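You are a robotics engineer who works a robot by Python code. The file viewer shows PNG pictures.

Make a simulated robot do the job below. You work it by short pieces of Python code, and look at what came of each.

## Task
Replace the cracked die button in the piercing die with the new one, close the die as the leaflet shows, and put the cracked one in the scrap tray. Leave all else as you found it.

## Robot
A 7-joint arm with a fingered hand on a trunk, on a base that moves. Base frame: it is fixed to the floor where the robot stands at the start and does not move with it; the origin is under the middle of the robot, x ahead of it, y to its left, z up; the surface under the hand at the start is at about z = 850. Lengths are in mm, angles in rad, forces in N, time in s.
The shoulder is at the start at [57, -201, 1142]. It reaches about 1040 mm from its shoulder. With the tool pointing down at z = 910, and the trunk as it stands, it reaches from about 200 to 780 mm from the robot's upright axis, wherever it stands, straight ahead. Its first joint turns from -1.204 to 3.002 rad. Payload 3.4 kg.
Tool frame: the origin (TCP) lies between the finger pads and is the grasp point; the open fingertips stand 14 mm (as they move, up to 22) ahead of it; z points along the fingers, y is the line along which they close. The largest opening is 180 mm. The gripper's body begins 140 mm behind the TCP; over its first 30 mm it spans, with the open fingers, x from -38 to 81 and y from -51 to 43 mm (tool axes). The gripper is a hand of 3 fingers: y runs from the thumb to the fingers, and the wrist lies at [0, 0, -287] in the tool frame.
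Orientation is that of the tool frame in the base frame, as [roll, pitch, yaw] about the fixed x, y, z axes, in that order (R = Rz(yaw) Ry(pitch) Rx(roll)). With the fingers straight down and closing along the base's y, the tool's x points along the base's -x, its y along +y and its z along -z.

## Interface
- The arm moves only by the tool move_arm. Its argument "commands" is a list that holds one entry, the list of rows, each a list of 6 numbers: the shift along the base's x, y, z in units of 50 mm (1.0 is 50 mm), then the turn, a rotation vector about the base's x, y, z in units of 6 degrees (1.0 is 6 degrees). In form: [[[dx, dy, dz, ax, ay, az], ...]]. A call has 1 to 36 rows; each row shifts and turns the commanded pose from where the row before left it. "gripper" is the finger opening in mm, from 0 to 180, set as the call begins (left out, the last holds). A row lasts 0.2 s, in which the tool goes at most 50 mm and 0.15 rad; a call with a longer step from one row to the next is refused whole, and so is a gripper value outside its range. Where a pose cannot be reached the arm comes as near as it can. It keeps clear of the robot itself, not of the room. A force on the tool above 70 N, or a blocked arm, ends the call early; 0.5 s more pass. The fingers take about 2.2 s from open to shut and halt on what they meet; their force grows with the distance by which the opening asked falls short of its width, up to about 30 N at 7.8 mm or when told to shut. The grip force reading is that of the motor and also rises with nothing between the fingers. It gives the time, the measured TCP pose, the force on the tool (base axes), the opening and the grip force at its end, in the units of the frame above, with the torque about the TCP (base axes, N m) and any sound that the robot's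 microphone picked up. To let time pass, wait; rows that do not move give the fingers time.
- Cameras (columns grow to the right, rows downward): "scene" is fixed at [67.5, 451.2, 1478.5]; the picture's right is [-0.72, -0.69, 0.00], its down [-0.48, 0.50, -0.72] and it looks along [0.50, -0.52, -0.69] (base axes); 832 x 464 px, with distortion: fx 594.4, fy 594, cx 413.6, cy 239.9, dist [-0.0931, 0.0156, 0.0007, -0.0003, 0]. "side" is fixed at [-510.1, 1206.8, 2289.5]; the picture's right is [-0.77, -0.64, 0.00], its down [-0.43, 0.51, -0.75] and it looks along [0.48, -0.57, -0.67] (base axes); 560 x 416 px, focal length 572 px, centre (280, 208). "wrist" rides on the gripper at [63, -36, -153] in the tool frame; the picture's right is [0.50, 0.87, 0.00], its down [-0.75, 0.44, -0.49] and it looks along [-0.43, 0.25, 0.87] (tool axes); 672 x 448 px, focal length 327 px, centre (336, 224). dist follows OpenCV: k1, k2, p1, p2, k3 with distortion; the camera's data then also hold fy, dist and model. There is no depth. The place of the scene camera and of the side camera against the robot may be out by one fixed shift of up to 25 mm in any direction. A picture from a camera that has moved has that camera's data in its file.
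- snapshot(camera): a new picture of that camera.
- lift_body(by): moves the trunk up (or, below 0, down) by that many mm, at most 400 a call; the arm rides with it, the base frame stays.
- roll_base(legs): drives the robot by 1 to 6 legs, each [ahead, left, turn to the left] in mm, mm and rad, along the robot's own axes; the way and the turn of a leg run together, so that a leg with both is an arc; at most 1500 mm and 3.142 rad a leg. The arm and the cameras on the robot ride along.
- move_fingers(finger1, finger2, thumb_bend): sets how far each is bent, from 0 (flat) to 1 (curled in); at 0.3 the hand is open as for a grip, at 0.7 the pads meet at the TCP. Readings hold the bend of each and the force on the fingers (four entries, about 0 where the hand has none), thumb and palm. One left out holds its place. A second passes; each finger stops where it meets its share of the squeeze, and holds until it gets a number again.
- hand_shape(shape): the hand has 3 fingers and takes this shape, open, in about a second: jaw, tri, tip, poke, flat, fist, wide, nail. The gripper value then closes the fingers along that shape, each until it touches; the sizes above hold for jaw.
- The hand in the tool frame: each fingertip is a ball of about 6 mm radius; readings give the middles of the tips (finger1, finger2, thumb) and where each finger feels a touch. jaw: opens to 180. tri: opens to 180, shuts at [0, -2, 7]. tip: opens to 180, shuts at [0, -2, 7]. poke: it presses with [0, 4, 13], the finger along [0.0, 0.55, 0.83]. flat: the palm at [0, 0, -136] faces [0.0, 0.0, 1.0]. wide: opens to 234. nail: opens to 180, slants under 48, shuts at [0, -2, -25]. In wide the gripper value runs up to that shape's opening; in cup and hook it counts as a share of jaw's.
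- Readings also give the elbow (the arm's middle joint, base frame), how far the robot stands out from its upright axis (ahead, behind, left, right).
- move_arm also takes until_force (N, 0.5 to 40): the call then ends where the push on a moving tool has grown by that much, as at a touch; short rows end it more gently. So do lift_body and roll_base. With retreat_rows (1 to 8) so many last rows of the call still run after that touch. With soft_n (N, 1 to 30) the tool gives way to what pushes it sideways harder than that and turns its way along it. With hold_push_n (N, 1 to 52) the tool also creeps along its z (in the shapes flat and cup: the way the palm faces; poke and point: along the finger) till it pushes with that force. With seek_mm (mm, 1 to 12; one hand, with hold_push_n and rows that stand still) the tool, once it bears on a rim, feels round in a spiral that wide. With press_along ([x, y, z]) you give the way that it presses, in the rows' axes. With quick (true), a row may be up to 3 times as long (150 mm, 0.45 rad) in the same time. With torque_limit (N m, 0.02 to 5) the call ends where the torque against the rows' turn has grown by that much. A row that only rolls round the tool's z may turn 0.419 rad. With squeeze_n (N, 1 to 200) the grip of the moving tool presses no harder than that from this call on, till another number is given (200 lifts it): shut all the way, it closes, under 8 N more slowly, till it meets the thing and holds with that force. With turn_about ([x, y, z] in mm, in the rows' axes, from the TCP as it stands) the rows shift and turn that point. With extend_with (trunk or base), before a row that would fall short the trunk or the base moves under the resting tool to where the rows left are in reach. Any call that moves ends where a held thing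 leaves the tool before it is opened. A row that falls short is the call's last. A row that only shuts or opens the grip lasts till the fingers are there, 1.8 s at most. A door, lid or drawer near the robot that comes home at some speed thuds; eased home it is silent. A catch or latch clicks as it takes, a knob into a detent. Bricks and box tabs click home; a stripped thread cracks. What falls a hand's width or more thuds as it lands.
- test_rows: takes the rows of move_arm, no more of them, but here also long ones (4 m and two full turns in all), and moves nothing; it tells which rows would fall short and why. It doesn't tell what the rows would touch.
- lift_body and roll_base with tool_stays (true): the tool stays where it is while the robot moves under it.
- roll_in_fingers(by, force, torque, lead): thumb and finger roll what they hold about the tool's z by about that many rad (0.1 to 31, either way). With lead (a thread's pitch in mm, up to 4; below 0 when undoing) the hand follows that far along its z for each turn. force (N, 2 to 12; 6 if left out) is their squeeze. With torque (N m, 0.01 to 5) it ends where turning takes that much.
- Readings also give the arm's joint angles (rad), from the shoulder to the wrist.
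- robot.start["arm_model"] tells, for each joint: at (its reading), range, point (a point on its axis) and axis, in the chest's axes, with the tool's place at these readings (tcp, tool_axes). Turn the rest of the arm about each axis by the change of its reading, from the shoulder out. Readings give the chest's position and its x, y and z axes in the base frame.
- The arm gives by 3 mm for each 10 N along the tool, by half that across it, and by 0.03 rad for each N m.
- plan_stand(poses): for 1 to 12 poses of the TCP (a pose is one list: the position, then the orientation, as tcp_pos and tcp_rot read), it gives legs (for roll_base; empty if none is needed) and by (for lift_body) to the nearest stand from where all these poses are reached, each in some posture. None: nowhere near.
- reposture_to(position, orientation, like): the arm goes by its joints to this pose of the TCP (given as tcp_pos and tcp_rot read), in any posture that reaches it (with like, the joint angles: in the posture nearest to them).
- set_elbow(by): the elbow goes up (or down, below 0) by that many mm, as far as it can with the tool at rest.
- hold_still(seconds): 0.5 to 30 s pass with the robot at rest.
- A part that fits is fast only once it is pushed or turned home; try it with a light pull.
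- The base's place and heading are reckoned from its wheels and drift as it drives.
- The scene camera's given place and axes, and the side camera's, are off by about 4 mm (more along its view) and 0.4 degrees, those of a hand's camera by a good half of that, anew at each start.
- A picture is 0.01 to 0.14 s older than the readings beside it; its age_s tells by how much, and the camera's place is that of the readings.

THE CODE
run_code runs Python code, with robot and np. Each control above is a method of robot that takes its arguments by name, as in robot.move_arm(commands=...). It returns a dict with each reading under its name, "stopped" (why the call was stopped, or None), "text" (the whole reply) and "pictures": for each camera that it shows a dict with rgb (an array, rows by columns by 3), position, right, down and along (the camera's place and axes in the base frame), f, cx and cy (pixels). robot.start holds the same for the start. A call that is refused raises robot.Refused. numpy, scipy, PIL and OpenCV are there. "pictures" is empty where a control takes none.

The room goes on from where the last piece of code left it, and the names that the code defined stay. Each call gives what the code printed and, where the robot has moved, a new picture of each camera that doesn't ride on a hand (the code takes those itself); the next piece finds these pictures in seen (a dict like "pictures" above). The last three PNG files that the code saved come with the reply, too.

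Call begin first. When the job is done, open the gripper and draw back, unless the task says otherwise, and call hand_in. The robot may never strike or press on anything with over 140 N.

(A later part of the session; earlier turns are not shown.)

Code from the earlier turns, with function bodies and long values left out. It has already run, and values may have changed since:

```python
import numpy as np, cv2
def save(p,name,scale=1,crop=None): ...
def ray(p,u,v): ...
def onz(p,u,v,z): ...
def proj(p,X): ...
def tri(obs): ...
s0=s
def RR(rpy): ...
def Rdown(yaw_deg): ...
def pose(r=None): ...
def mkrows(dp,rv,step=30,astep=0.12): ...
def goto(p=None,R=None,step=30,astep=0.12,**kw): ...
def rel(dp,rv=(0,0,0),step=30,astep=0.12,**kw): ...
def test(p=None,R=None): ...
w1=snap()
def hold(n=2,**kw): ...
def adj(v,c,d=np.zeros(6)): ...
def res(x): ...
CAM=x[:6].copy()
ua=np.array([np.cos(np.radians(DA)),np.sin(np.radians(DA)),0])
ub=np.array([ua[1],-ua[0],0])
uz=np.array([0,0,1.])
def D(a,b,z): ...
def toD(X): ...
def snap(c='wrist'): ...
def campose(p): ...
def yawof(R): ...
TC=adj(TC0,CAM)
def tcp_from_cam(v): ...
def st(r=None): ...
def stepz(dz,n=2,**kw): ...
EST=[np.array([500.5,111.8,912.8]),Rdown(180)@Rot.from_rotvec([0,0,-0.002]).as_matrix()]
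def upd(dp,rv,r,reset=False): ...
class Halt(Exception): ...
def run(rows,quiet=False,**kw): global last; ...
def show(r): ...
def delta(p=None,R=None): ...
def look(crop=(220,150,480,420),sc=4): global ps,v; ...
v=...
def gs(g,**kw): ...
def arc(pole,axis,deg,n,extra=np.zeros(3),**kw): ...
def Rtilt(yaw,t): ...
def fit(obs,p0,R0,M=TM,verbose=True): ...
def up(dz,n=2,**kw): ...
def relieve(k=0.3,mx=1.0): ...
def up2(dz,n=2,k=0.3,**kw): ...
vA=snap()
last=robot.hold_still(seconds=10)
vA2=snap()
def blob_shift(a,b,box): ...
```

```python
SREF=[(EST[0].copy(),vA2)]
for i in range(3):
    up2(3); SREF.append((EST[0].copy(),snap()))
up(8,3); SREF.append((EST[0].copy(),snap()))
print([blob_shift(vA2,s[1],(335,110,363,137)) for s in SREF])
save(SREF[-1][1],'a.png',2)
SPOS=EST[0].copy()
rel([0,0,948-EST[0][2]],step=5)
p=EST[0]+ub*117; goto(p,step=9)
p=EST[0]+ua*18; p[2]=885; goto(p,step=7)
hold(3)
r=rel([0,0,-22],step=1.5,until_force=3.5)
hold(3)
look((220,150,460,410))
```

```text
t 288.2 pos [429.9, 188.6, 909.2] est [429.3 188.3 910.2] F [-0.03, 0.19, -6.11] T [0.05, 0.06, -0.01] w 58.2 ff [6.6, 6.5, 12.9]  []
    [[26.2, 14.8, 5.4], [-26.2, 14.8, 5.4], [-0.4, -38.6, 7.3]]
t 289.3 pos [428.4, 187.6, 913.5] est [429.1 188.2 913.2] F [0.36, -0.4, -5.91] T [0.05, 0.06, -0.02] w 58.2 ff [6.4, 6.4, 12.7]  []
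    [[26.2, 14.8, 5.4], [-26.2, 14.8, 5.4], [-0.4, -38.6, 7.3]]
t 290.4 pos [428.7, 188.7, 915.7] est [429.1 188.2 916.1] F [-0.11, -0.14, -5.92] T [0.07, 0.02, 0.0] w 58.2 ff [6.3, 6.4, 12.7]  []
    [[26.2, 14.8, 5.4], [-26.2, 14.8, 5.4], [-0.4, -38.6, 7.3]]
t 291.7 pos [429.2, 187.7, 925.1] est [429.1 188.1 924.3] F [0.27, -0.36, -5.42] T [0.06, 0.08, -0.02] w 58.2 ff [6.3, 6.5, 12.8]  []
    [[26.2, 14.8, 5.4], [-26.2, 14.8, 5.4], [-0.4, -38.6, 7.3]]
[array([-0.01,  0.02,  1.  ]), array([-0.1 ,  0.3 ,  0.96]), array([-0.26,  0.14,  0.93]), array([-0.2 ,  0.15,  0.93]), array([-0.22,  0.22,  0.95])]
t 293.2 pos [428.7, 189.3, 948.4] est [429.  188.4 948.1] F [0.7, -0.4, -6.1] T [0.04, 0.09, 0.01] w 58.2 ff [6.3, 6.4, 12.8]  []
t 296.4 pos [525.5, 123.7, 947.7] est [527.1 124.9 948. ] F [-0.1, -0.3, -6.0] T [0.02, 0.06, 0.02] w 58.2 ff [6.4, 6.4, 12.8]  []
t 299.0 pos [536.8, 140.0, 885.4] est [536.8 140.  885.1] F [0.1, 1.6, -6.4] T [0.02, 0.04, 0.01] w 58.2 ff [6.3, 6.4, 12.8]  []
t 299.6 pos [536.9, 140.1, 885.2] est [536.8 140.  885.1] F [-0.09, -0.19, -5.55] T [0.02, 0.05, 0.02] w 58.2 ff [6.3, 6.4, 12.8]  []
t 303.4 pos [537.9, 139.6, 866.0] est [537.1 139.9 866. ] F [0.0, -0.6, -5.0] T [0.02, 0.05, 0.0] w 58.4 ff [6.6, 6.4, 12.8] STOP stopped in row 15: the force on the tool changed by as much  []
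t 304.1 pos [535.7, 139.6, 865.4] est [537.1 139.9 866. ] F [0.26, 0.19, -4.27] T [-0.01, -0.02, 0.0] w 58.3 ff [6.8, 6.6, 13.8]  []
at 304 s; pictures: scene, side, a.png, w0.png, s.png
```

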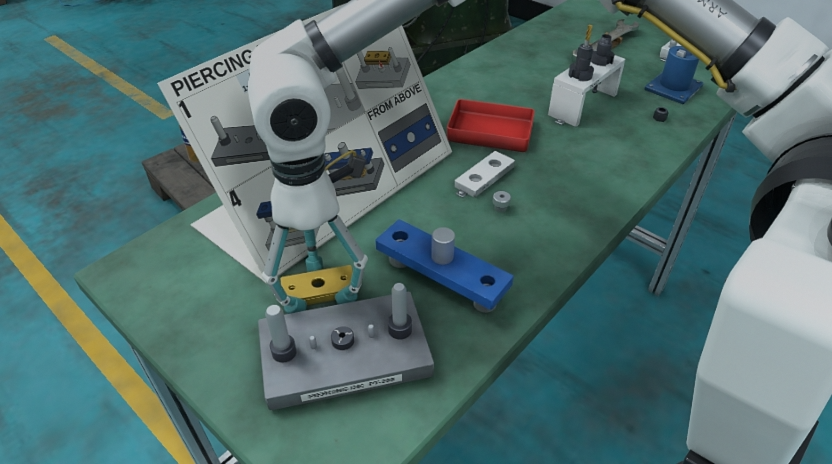

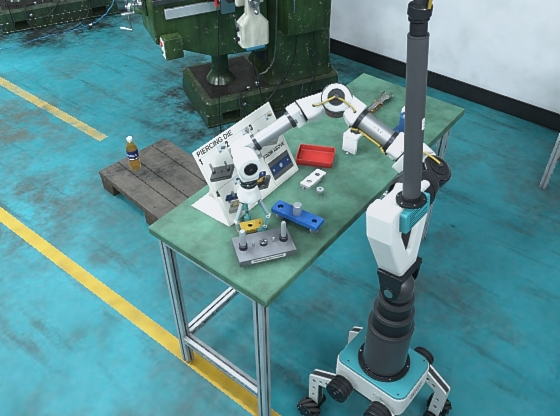

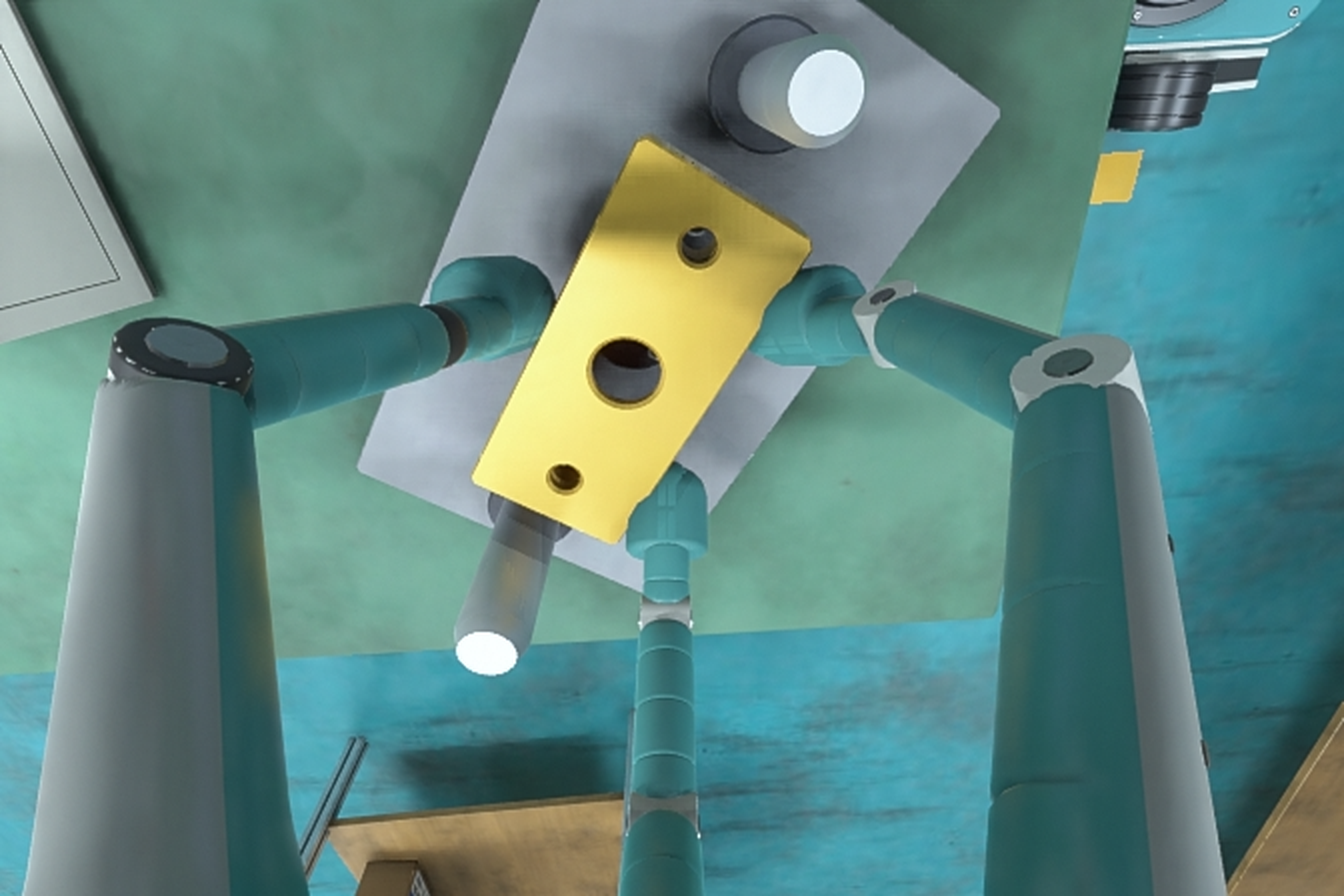

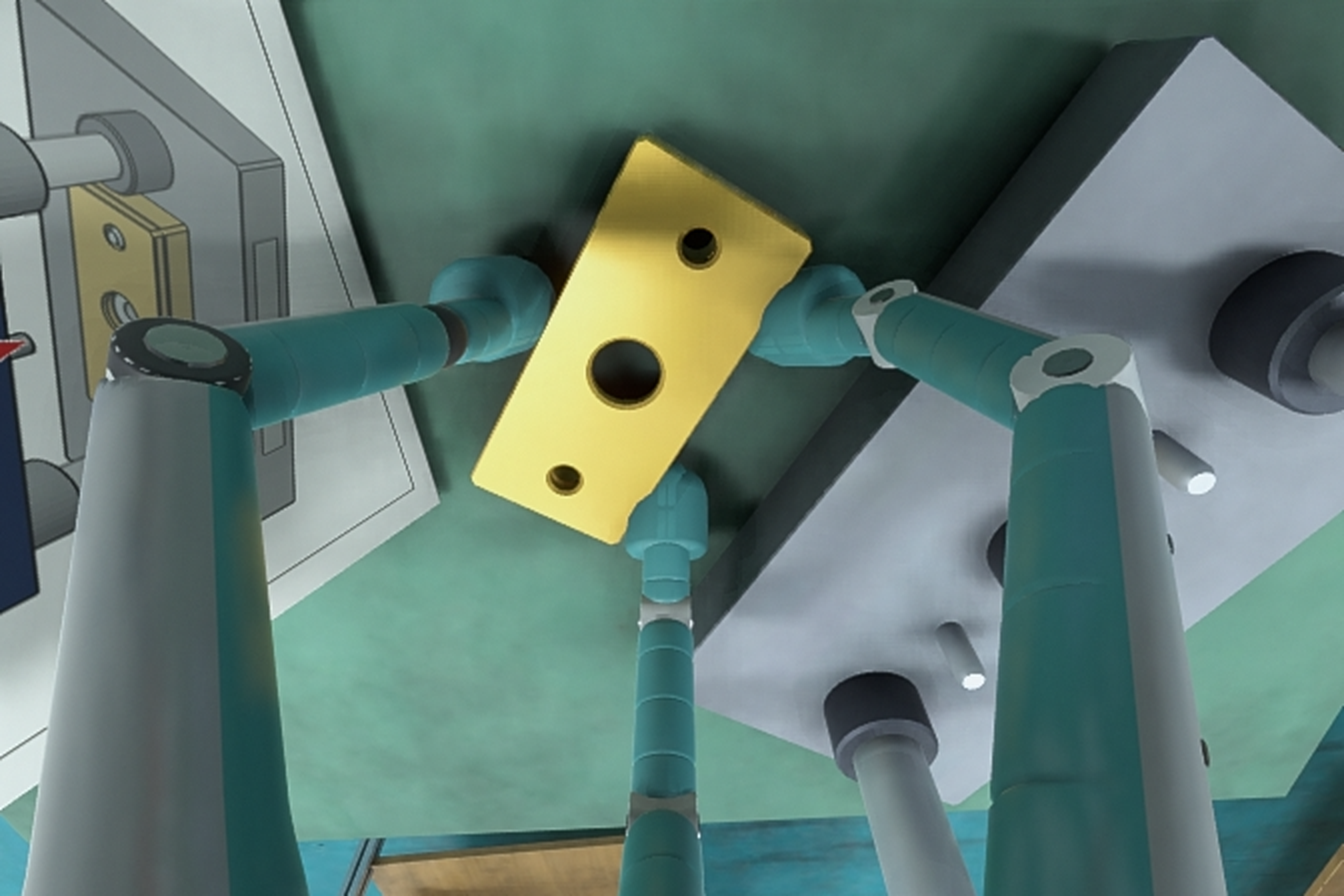

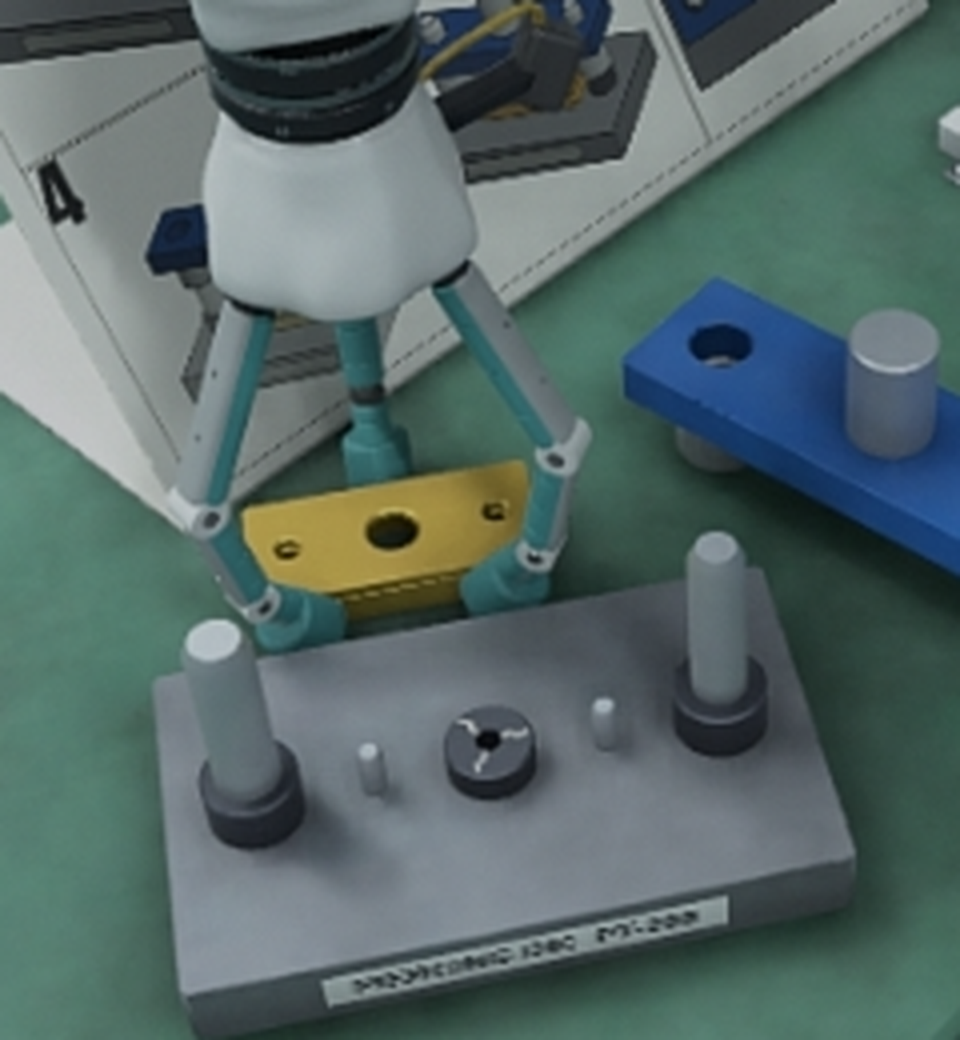

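```python
up(-1.5,1)
SPARK=EST[0].copy()
gs(62); gs(76)
vSP=snap()
rel([0,0,25],step=5); rel([0,0,100],step=20)
goto(D(0,0,990),gripper=46)
goto(D(0,0,920),step=12,until_force=3); hold(2)
look((220,170,460,430))
```

```text
t 305.0 pos [535.9, 139.6, 865.2] est [536.7 139.8 864.7] F [-0.36, 0.34, -1.69] T [0.03, 0.05, -0.01] w 58.3 ff [7.2, 7.0, 13.6]  []
    [[26.2, 14.8, 5.4], [-26.2, 14.8, 5.4], [-0.4, -38.6, 7.3]]
62 w 63.0 gf 0.0 ff [0.8, 0.6, 1.0] F [-0.59, 0.28, -0.17] [[28.7, 16.1, 5.5], [-27.2, 16.7, 5.5], [0.1, -40.0, 6.4]] [[27.0, 11.3, 5.9], [-26.5, 11.5, 5.8], [-0.4, -35.4, 5.7]]
76 w 76.5 gf 0.1 ff [0.0, 0.0, 0.0] F [0.24, 0.11, -0.25] [[39.2, 23.2, 7.0], [-38.2, 21.8, 7.7], [-0.2, -44.7, 6.9]] None
t 310.8 pos [537.3, 139.8, 889.9] est [536.9 139.8 889.8] F [0.8, 0.5, -1.3] T [-0.01, -0.02, -0.02] w 76.5 ff [0.1, 0.0, 0.0]  []
t 312.2 pos [539.7, 138.3, 988.1] est [537.4 139.5 989.4] F [-0.3, 0.3, -0.5] T [-0.03, 0.03, -0.02] w 76.5 ff [0.0, 0.0, 0.1]  []
t 313.7 pos [439.2, 180.7, 990.6] est [438.6 180.9 990.1] F [-0.8, 0.2, 0.0] T [-0.02, -0.02, -0.01] w 44.9 ff [0.0, 0.0, 0.0]  []
t 317.2 pos [438.8, 181.0, 920.6] est [438.6 181.  920.1] F [0.3, 0.2, -0.2] T [-0.01, 0.01, 0.01] w 45.1 ff [0.0, 0.0, 0.0]  []
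t 317.6 pos [439.0, 180.9, 920.6] est [438.6 181.  920.1] F [-0.18, -0.19, -0.16] T [0.01, 0.02, 0.01] w 45.1 ff [0.0, 0.0, 0.0]  []
at 318 s; pictures: scene, side, w0.png, s.png
```

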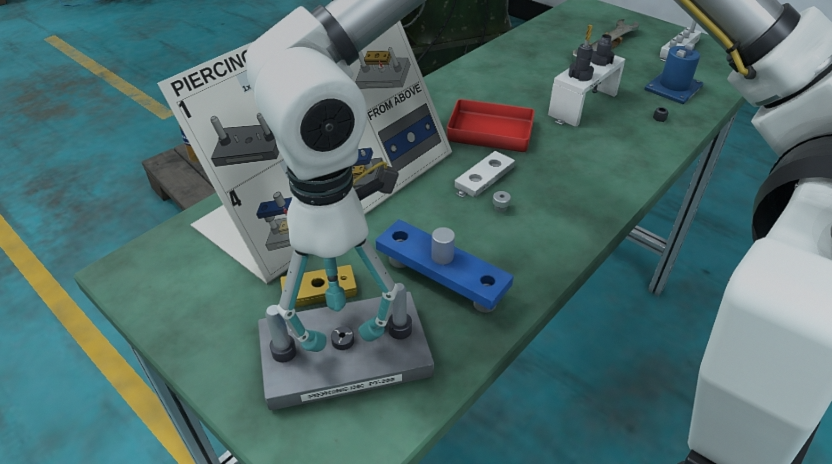

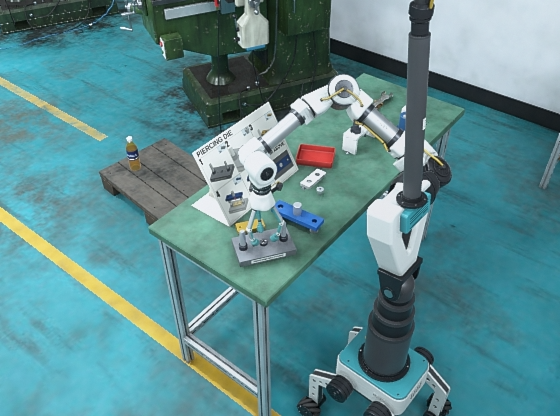

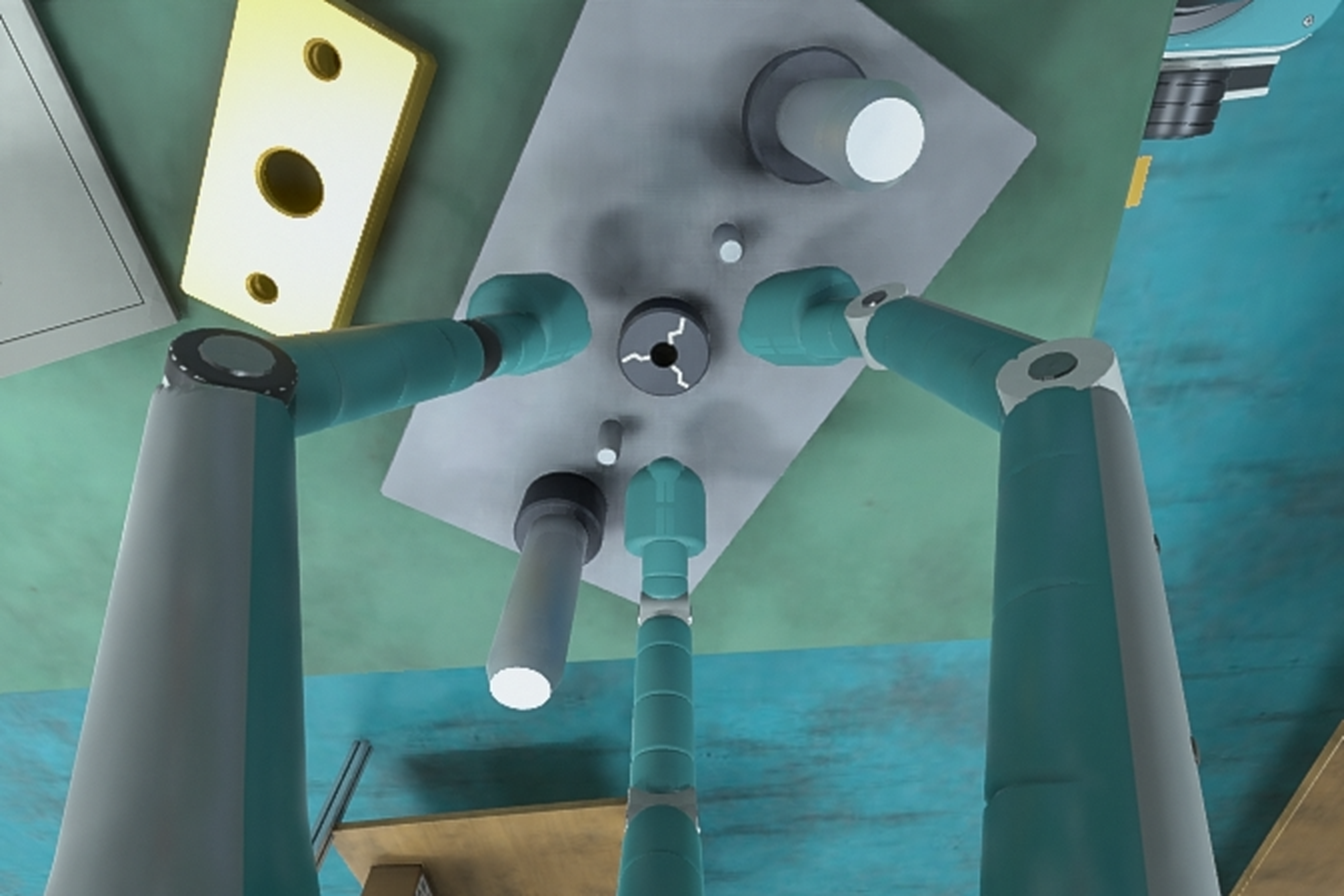

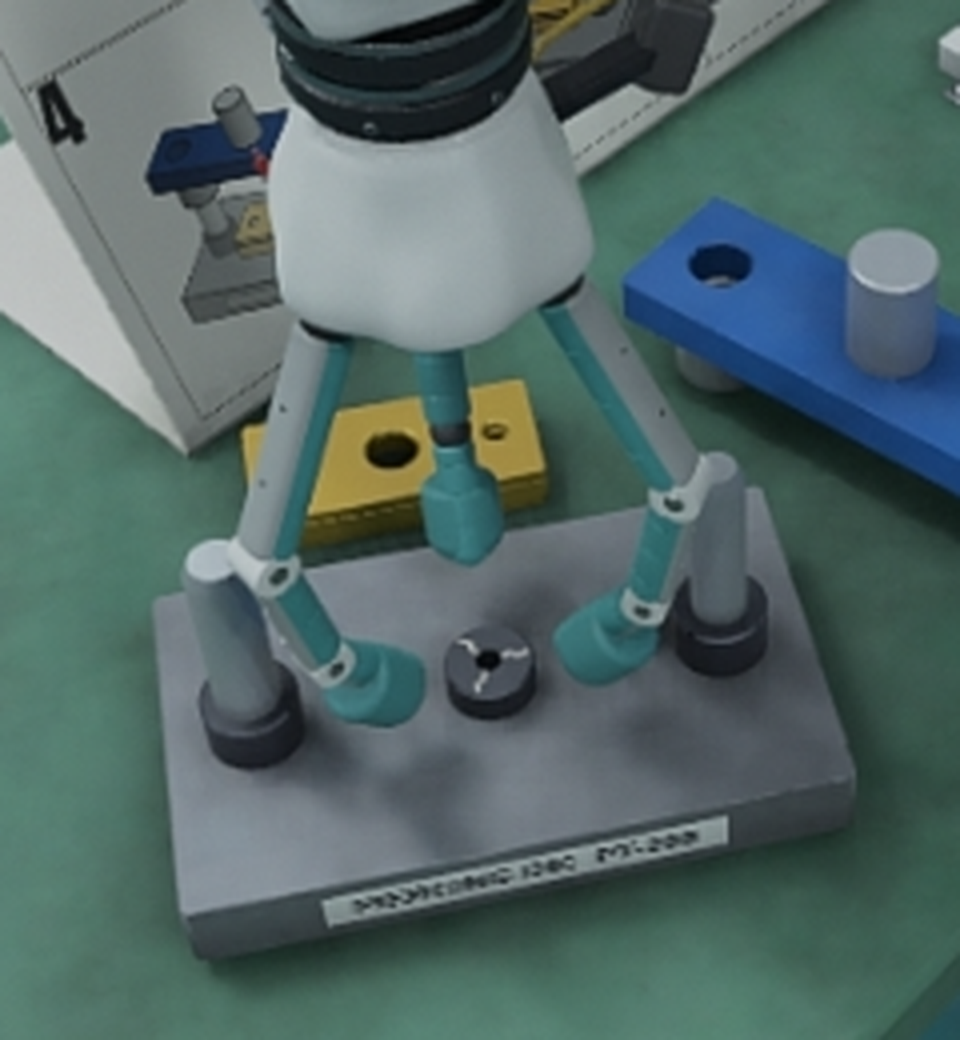

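```python
vO0=v
for z in [30,32,34]: print(onz(TC,664/2,355/2,z))
print(onz(TC,607/2,457/2,27),onz(TC,731/2,251/2,27))
hold(1,gripper=41)
r=rel([0,0,-30],step=2.5,until_force=2)
hold(3); print(last['fingertips'],last.get('touch'))
vO1=snap(); save(vO1,'a.png',2)
```

```text
[-0.43 -0.07 30.  ]
[-1.11  0.29 32.  ]
[-1.8   0.66 34.  ]
[-38.42   0.69  27.  ] [35.56  0.34 27.  ]
t 318.7 pos [439.0, 180.9, 920.7] est [438.6 181.  920.1] F [0.16, -0.1, 0.13] T [-0.01, 0.01, 0.01] w 39.5 ff [0.0, 0.0, 0.0]  []
t 321.7 pos [437.8, 180.2, 894.3] est [438.3 180.8 894.3] F [-0.5, -0.3, -0.6] T [0.02, -0.04, -0.01] w 40.8 ff [0.0, 0.2, 0.0] STOP stopped in row 12: the force on the tool changed by as much  []
t 322.4 pos [437.8, 180.3, 894.4] est [438.3 180.8 894.3] F [-0.28, -0.15, -0.06] T [0.01, 0.0, 0.0] w 40.8 ff [0.0, 0.2, 0.0]  []
[[23.4, 13.5, 7.6], [-22.7, 13.0, 6.9], [-0.3, -27.7, 6.7]] None
at 322 s; pictures: scene, side, a.png
```

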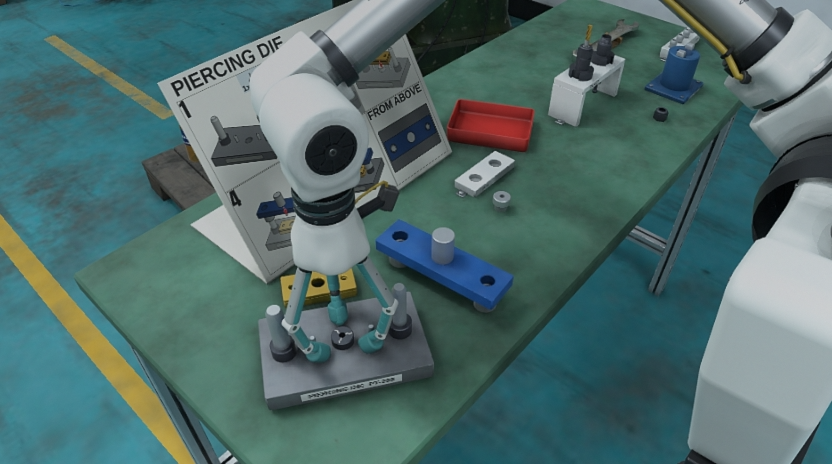

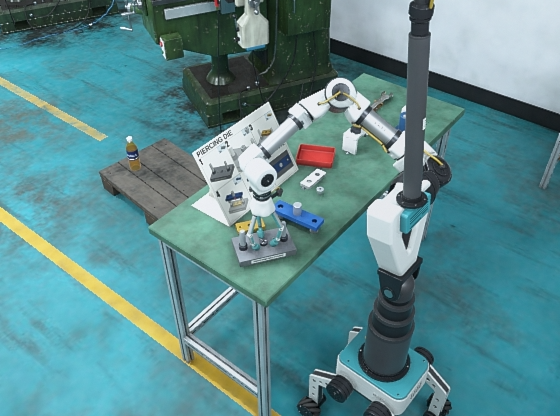

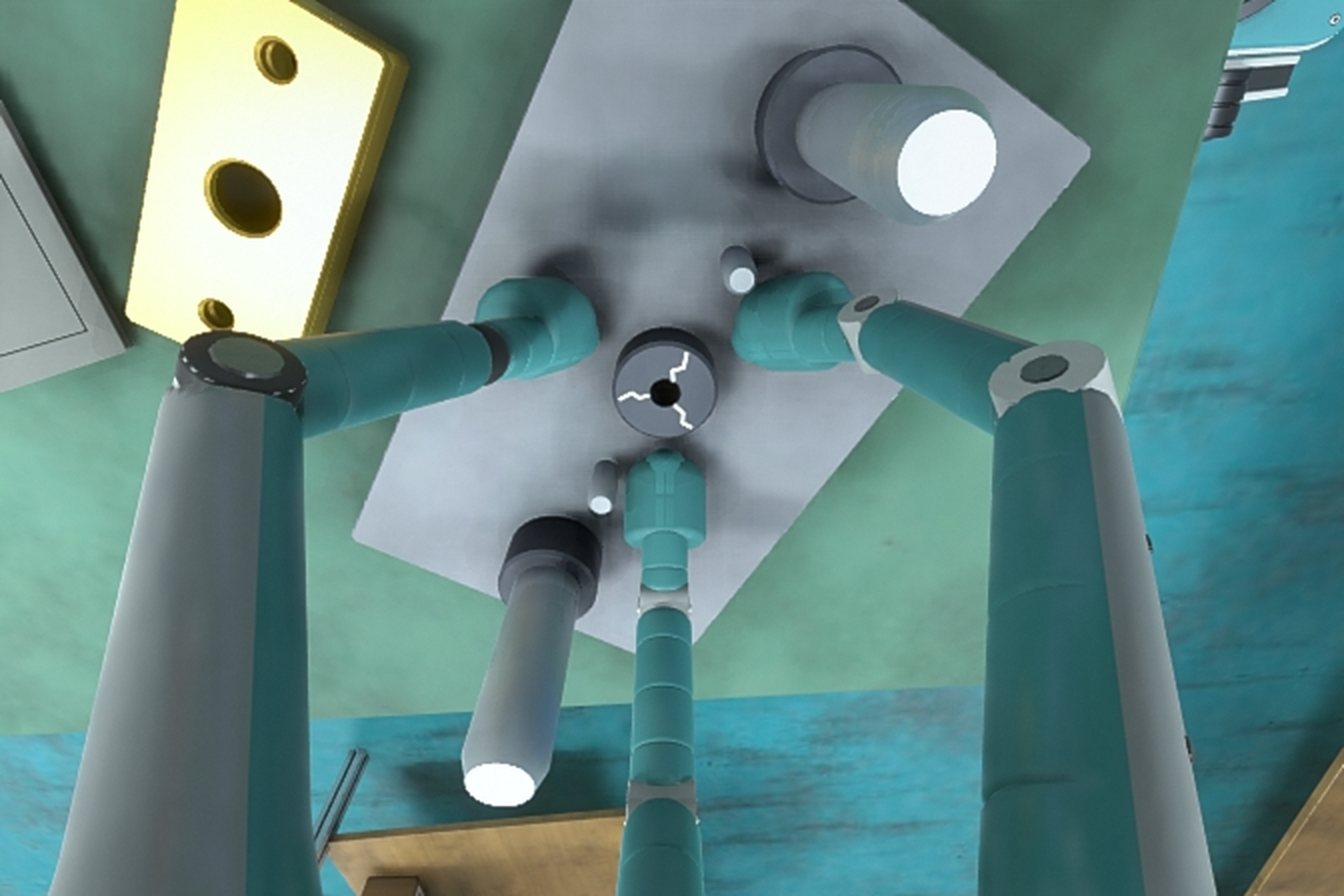

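```python
rel(EST[1]@np.array([-1.2,0.6,0])+uz*0.3)
for g in [34,30,26.8]:
    gs(g)
vO2=snap(); save(vO2,'a.png',2)
```

```text
t 323.0 pos [437.6, 182.7, 895.4] est [438.2 182.3 894.9] F [-0.7, 0.0, 0.2] T [0.0, 0.0, 0.02] w 40.8 ff [0.0, 0.0, 0.0]  []
34 w 33.7 gf 0.0 ff [0.0, 0.2, 0.1] F [-0.09, 0.0, 0.2] [[20.6, 11.5, 8.5], [-21.5, 11.8, 8.6], [0.0, -23.9, 6.7]] None
30 w 31.2 gf 0.0 ff [0.0, 0.1, 0.2] F [-0.03, -0.15, 0.21] [[18.0, 10.9, 7.2], [-19.2, 10.9, 6.8], [-0.4, -21.7, 6.7]] None
26.8 w 29.6 gf 11.0 ff [8.7, 8.8, 9.8] F [-0.04, -0.75, 0.35] [[14.2, 8.8, 5.6], [-14.6, 9.5, 6.3], [-0.1, -18.5, 6.0]] [[11.8, 7.3, 5.6], [-11.9, 5.6, 6.1], [-0.6, -15.1, 5.8]]
at 328 s; pictures: scene, side, a.png
```

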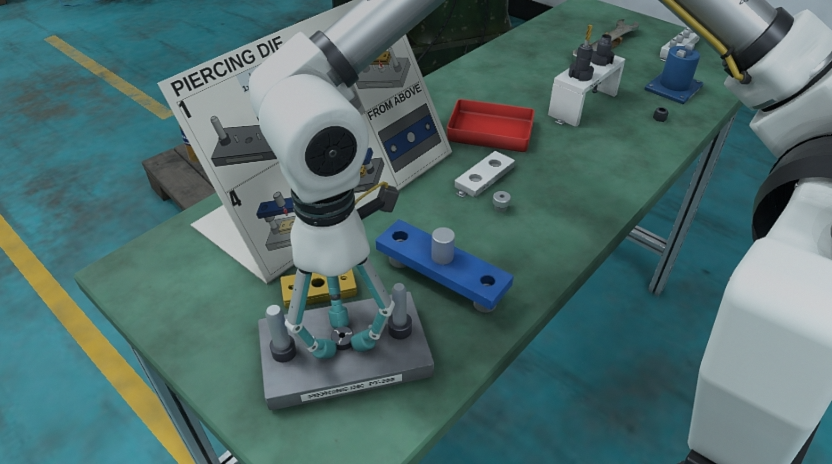

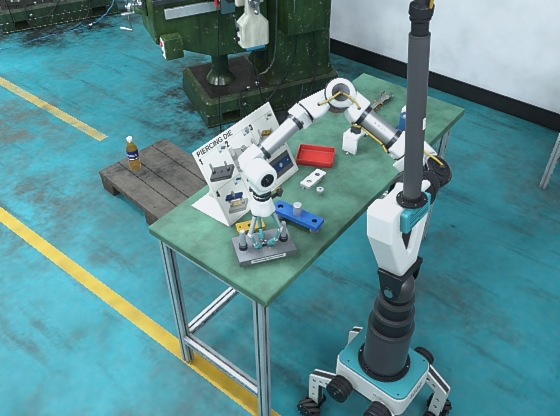

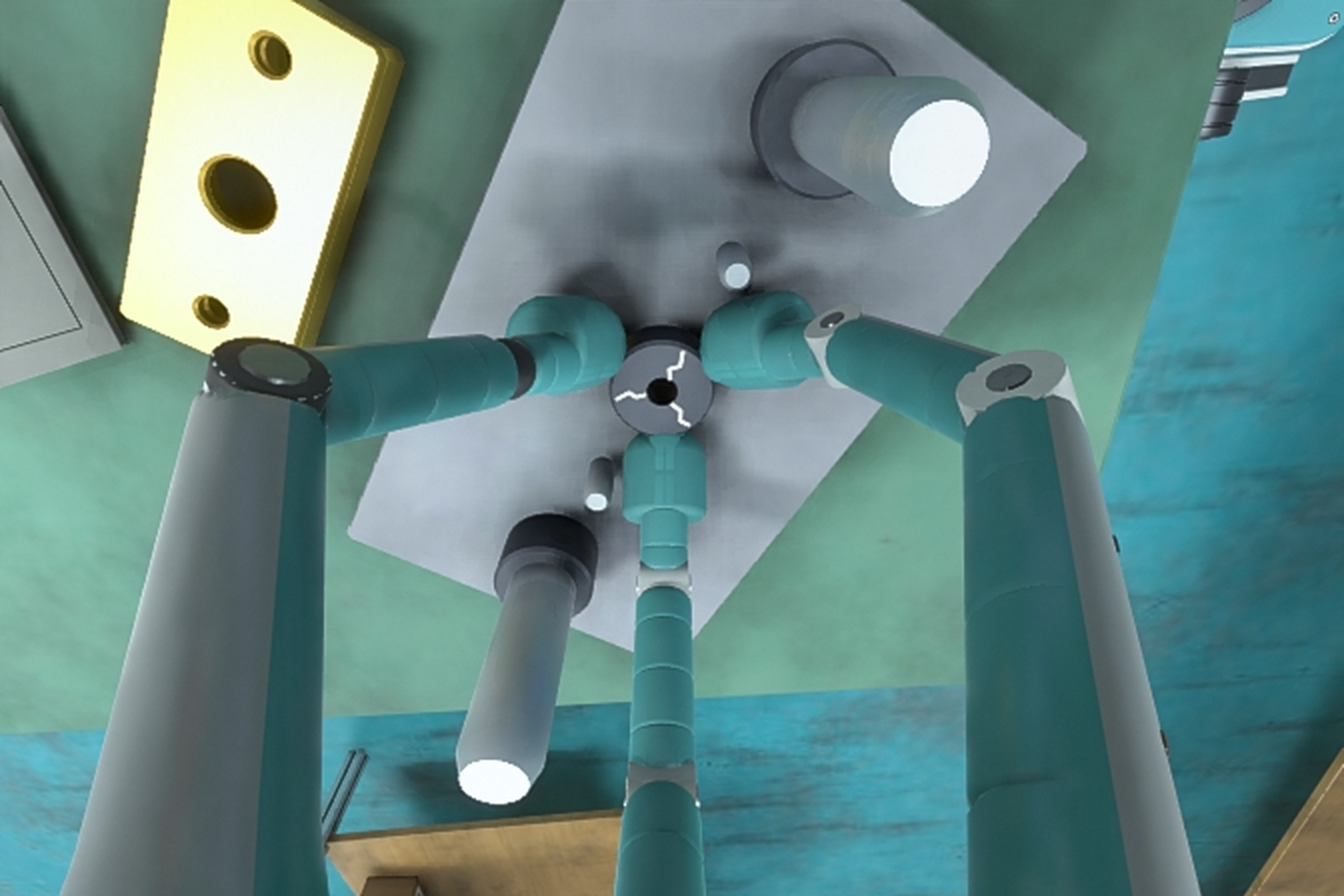

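```python
BPOS=EST[0].copy(); BREF=[(EST[0].copy(),vO2)]
for dz in [3,3,4,5,5,8]:
    up2(dz,k=0.2); q=snap(); BREF.append((EST[0].copy(),q)); print('   shift',blob_shift(vO2,q,(315,180,348,210)))
    if last['mean force'][2]<-9: break
look((220,170,460,430))
```

```text
t 329.4 pos [437.8, 181.0, 896.7] est [438.1 181.9 897.6] F [0.37, -0.95, -0.61] T [-0.02, 0.0, 0.02] w 29.6 ff [8.5, 8.5, 9.8]  []
    [[14.5, 8.9, 6.3], [-14.6, 9.5, 6.3], [-0.1, -18.5, 6.0]]
   shift [ 0.07 -0.02  1.  ]
t 331.0 pos [436.7, 182.4, 901.1] est [437.9 181.8 900.7] F [-0.14, -1.03, -1.01] T [-0.01, 0.0, 0.01] w 29.2 ff [6.7, 6.5, 7.8]  []
    [[15.5, 7.6, 5.4], [-14.8, 8.2, 5.2], [-0.1, -19.6, 6.4]]
   shift [-0.73 -0.71  0.96]
t 332.1 pos [437.2, 182.6, 905.8] est [437.7 181.8 904.9] F [-0.65, -0.42, -1.08] T [0.02, 0.03, 0.03] w 28.9 ff [6.4, 6.5, 7.2]  []
    [[15.5, 7.6, 5.4], [-15.9, 8.8, 5.8], [-0.1, -19.6, 6.4]]
   shift [-0.74 -0.33  0.96]
t 333.8 pos [438.0, 181.7, 910.1] est [437.7 181.7 909.9] F [0.01, -0.04, -0.7] T [0.01, 0.02, 0.05] w 28.6 ff [3.9, 4.3, 5.4]  []
    [[15.5, 7.6, 5.4], [-15.9, 8.8, 5.8], [-0.4, -19.0, 7.3]]
   shift [-0.97 -0.93  1.  ]
t 334.9 pos [438.9, 182.1, 915.7] est [437.9 181.8 915.1] F [0.05, 0.21, -1.16] T [0.03, -0.01, -0.01] w 29.4 ff [7.1, 7.5, 8.5]  []
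    [[15.5, 7.6, 5.4], [-15.4, 7.3, 6.2], [-0.5, -19.4, 5.9]]
   shift [-0.56 -0.24  0.95]
t 336.0 pos [437.5, 181.1, 923.6] est [437.8 181.7 923.2] F [0.23, -0.4, -0.79] T [0.03, -0.02, -0.04] w 29.4 ff [6.7, 7.2, 8.2]  []
    [[14.8, 8.7, 6.1], [-16.3, 7.5, 5.8], [-0.5, -19.4, 5.9]]
   shift [-1.04 -0.22  0.99]
at 336 s; pictures: scene, side, w0.png, s.png
```

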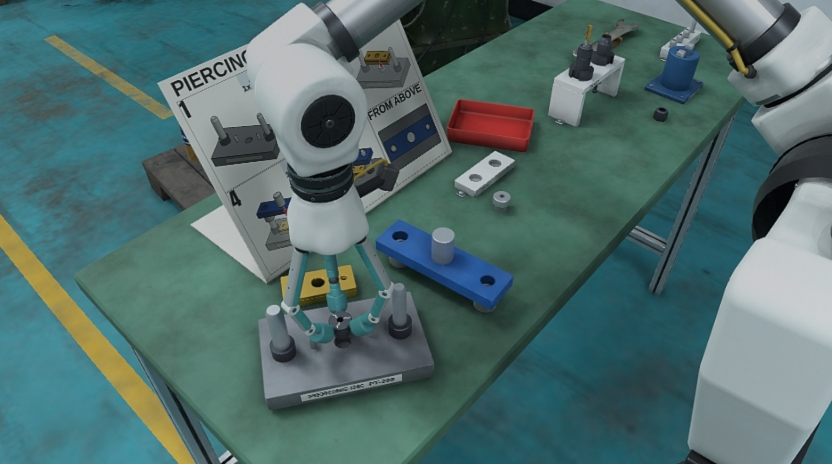

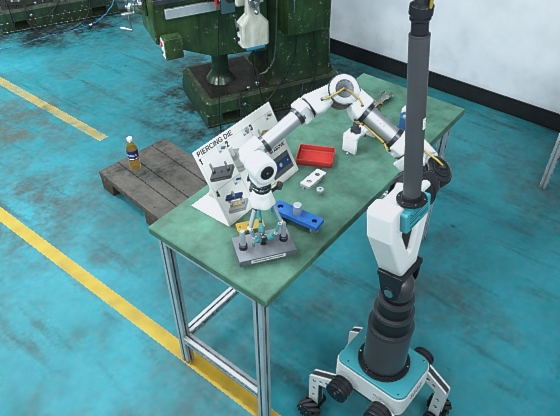

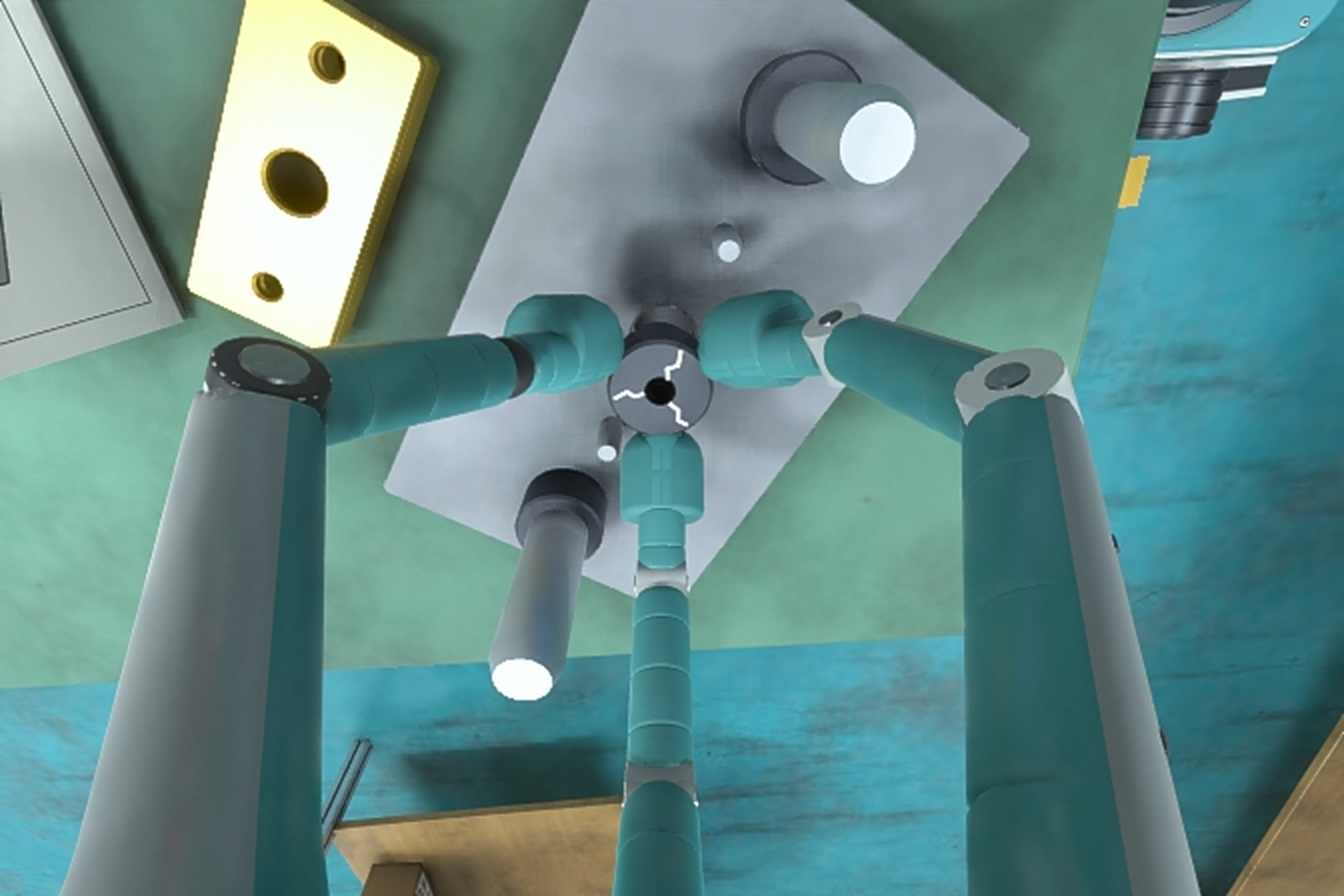

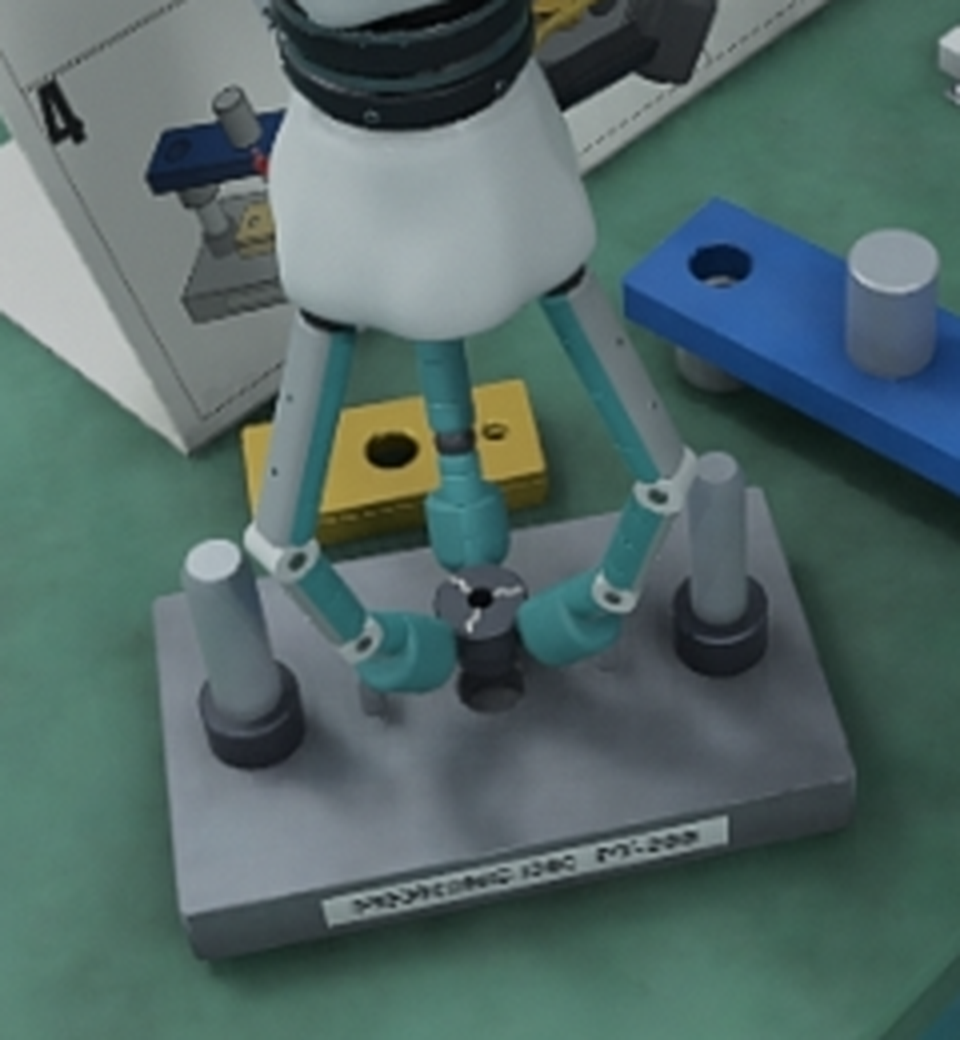

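```python
for a,b in [((459,100),(1040,308)),((448,128),(920,372)),((529,139),(1075,533))]:
    print(tri([(s0,*a),(adj(w1,CAM),(1344-b[0])/2,(896-b[1])/2)]),onz(adj(w1,CAM),(1344-b[0])/2,(896-b[1])/2,880))
rel([0,0,1005-EST[0][2]],step=10)
t=test([600,-335,1005])
goto([480,-200,1005],step=18)
print(blob_shift(vO2,snap(),(315,180,348,210)))
goto([595,-335,1000],step=16); hold(2)
print(last['joint angles'],last['elbow'],last['stands out'])
look((400,0,660,200))
```

```text
(array([ 723.48, -371.33,  864.18]), [2.0, 2.0]) [ 707.09 -359.47  880.  ]
(array([ 652.81, -258.56,  881.21]), [4.0, 4.0]) [ 649.04 -259.49  880.  ]
(array([ 526.64, -327.54,  885.73]), [0.2, 0.2]) [ 528.74 -331.42  880.  ]
t 338.3 pos [438.7, 180.9, 1004.2] est [ 438.   181.5 1004.8] F [0.8, 0.4, -0.7] T [-0.01, 0.02, 0.0] w 29.4 ff [6.5, 7.3, 8.0]  []
every row is in reach
fingertips at the last pose, as now bent (base frame): [[586.0, -342.0, 998.0], [603.0, -316.0, 998.0], [617.0, -344.0, 998.0]]
t 343.3 pos [479.3, -198.4, 1003.3] est [ 479.9 -199.7 1004.7] F [0.0, 0.3, 0.4] T [-0.01, 0.01, 0.0] w 28.5 ff [3.2, 4.4, 5.0]  []
[-0.95 -0.77  0.98]
t 346.4 pos [597.1, -335.9, 1000.3] est [ 595.4 -335.2 1000.1] F [0.6, -0.2, -1.0] T [-0.02, 0.0, -0.01] w 28.9 ff [5.9, 7.0, 7.4]  []
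t 347.5 pos [597.6, -336.3, 1000.5] est [ 595.4 -335.2 1000.1] F [0.1, -0.12, -0.86] T [-0.03, -0.01, 0.03] w 29.0 ff [3.6, 4.6, 5.1]  []
[2.328, 0.913, -2.169, 1.393, -1.199, 1.571, 0.937] [274.2, -486.3, 1278.4] [662.0, 255.0, 238.0, 576.0]
at 347 s; pictures: scene, side, w0.png, s.png
```

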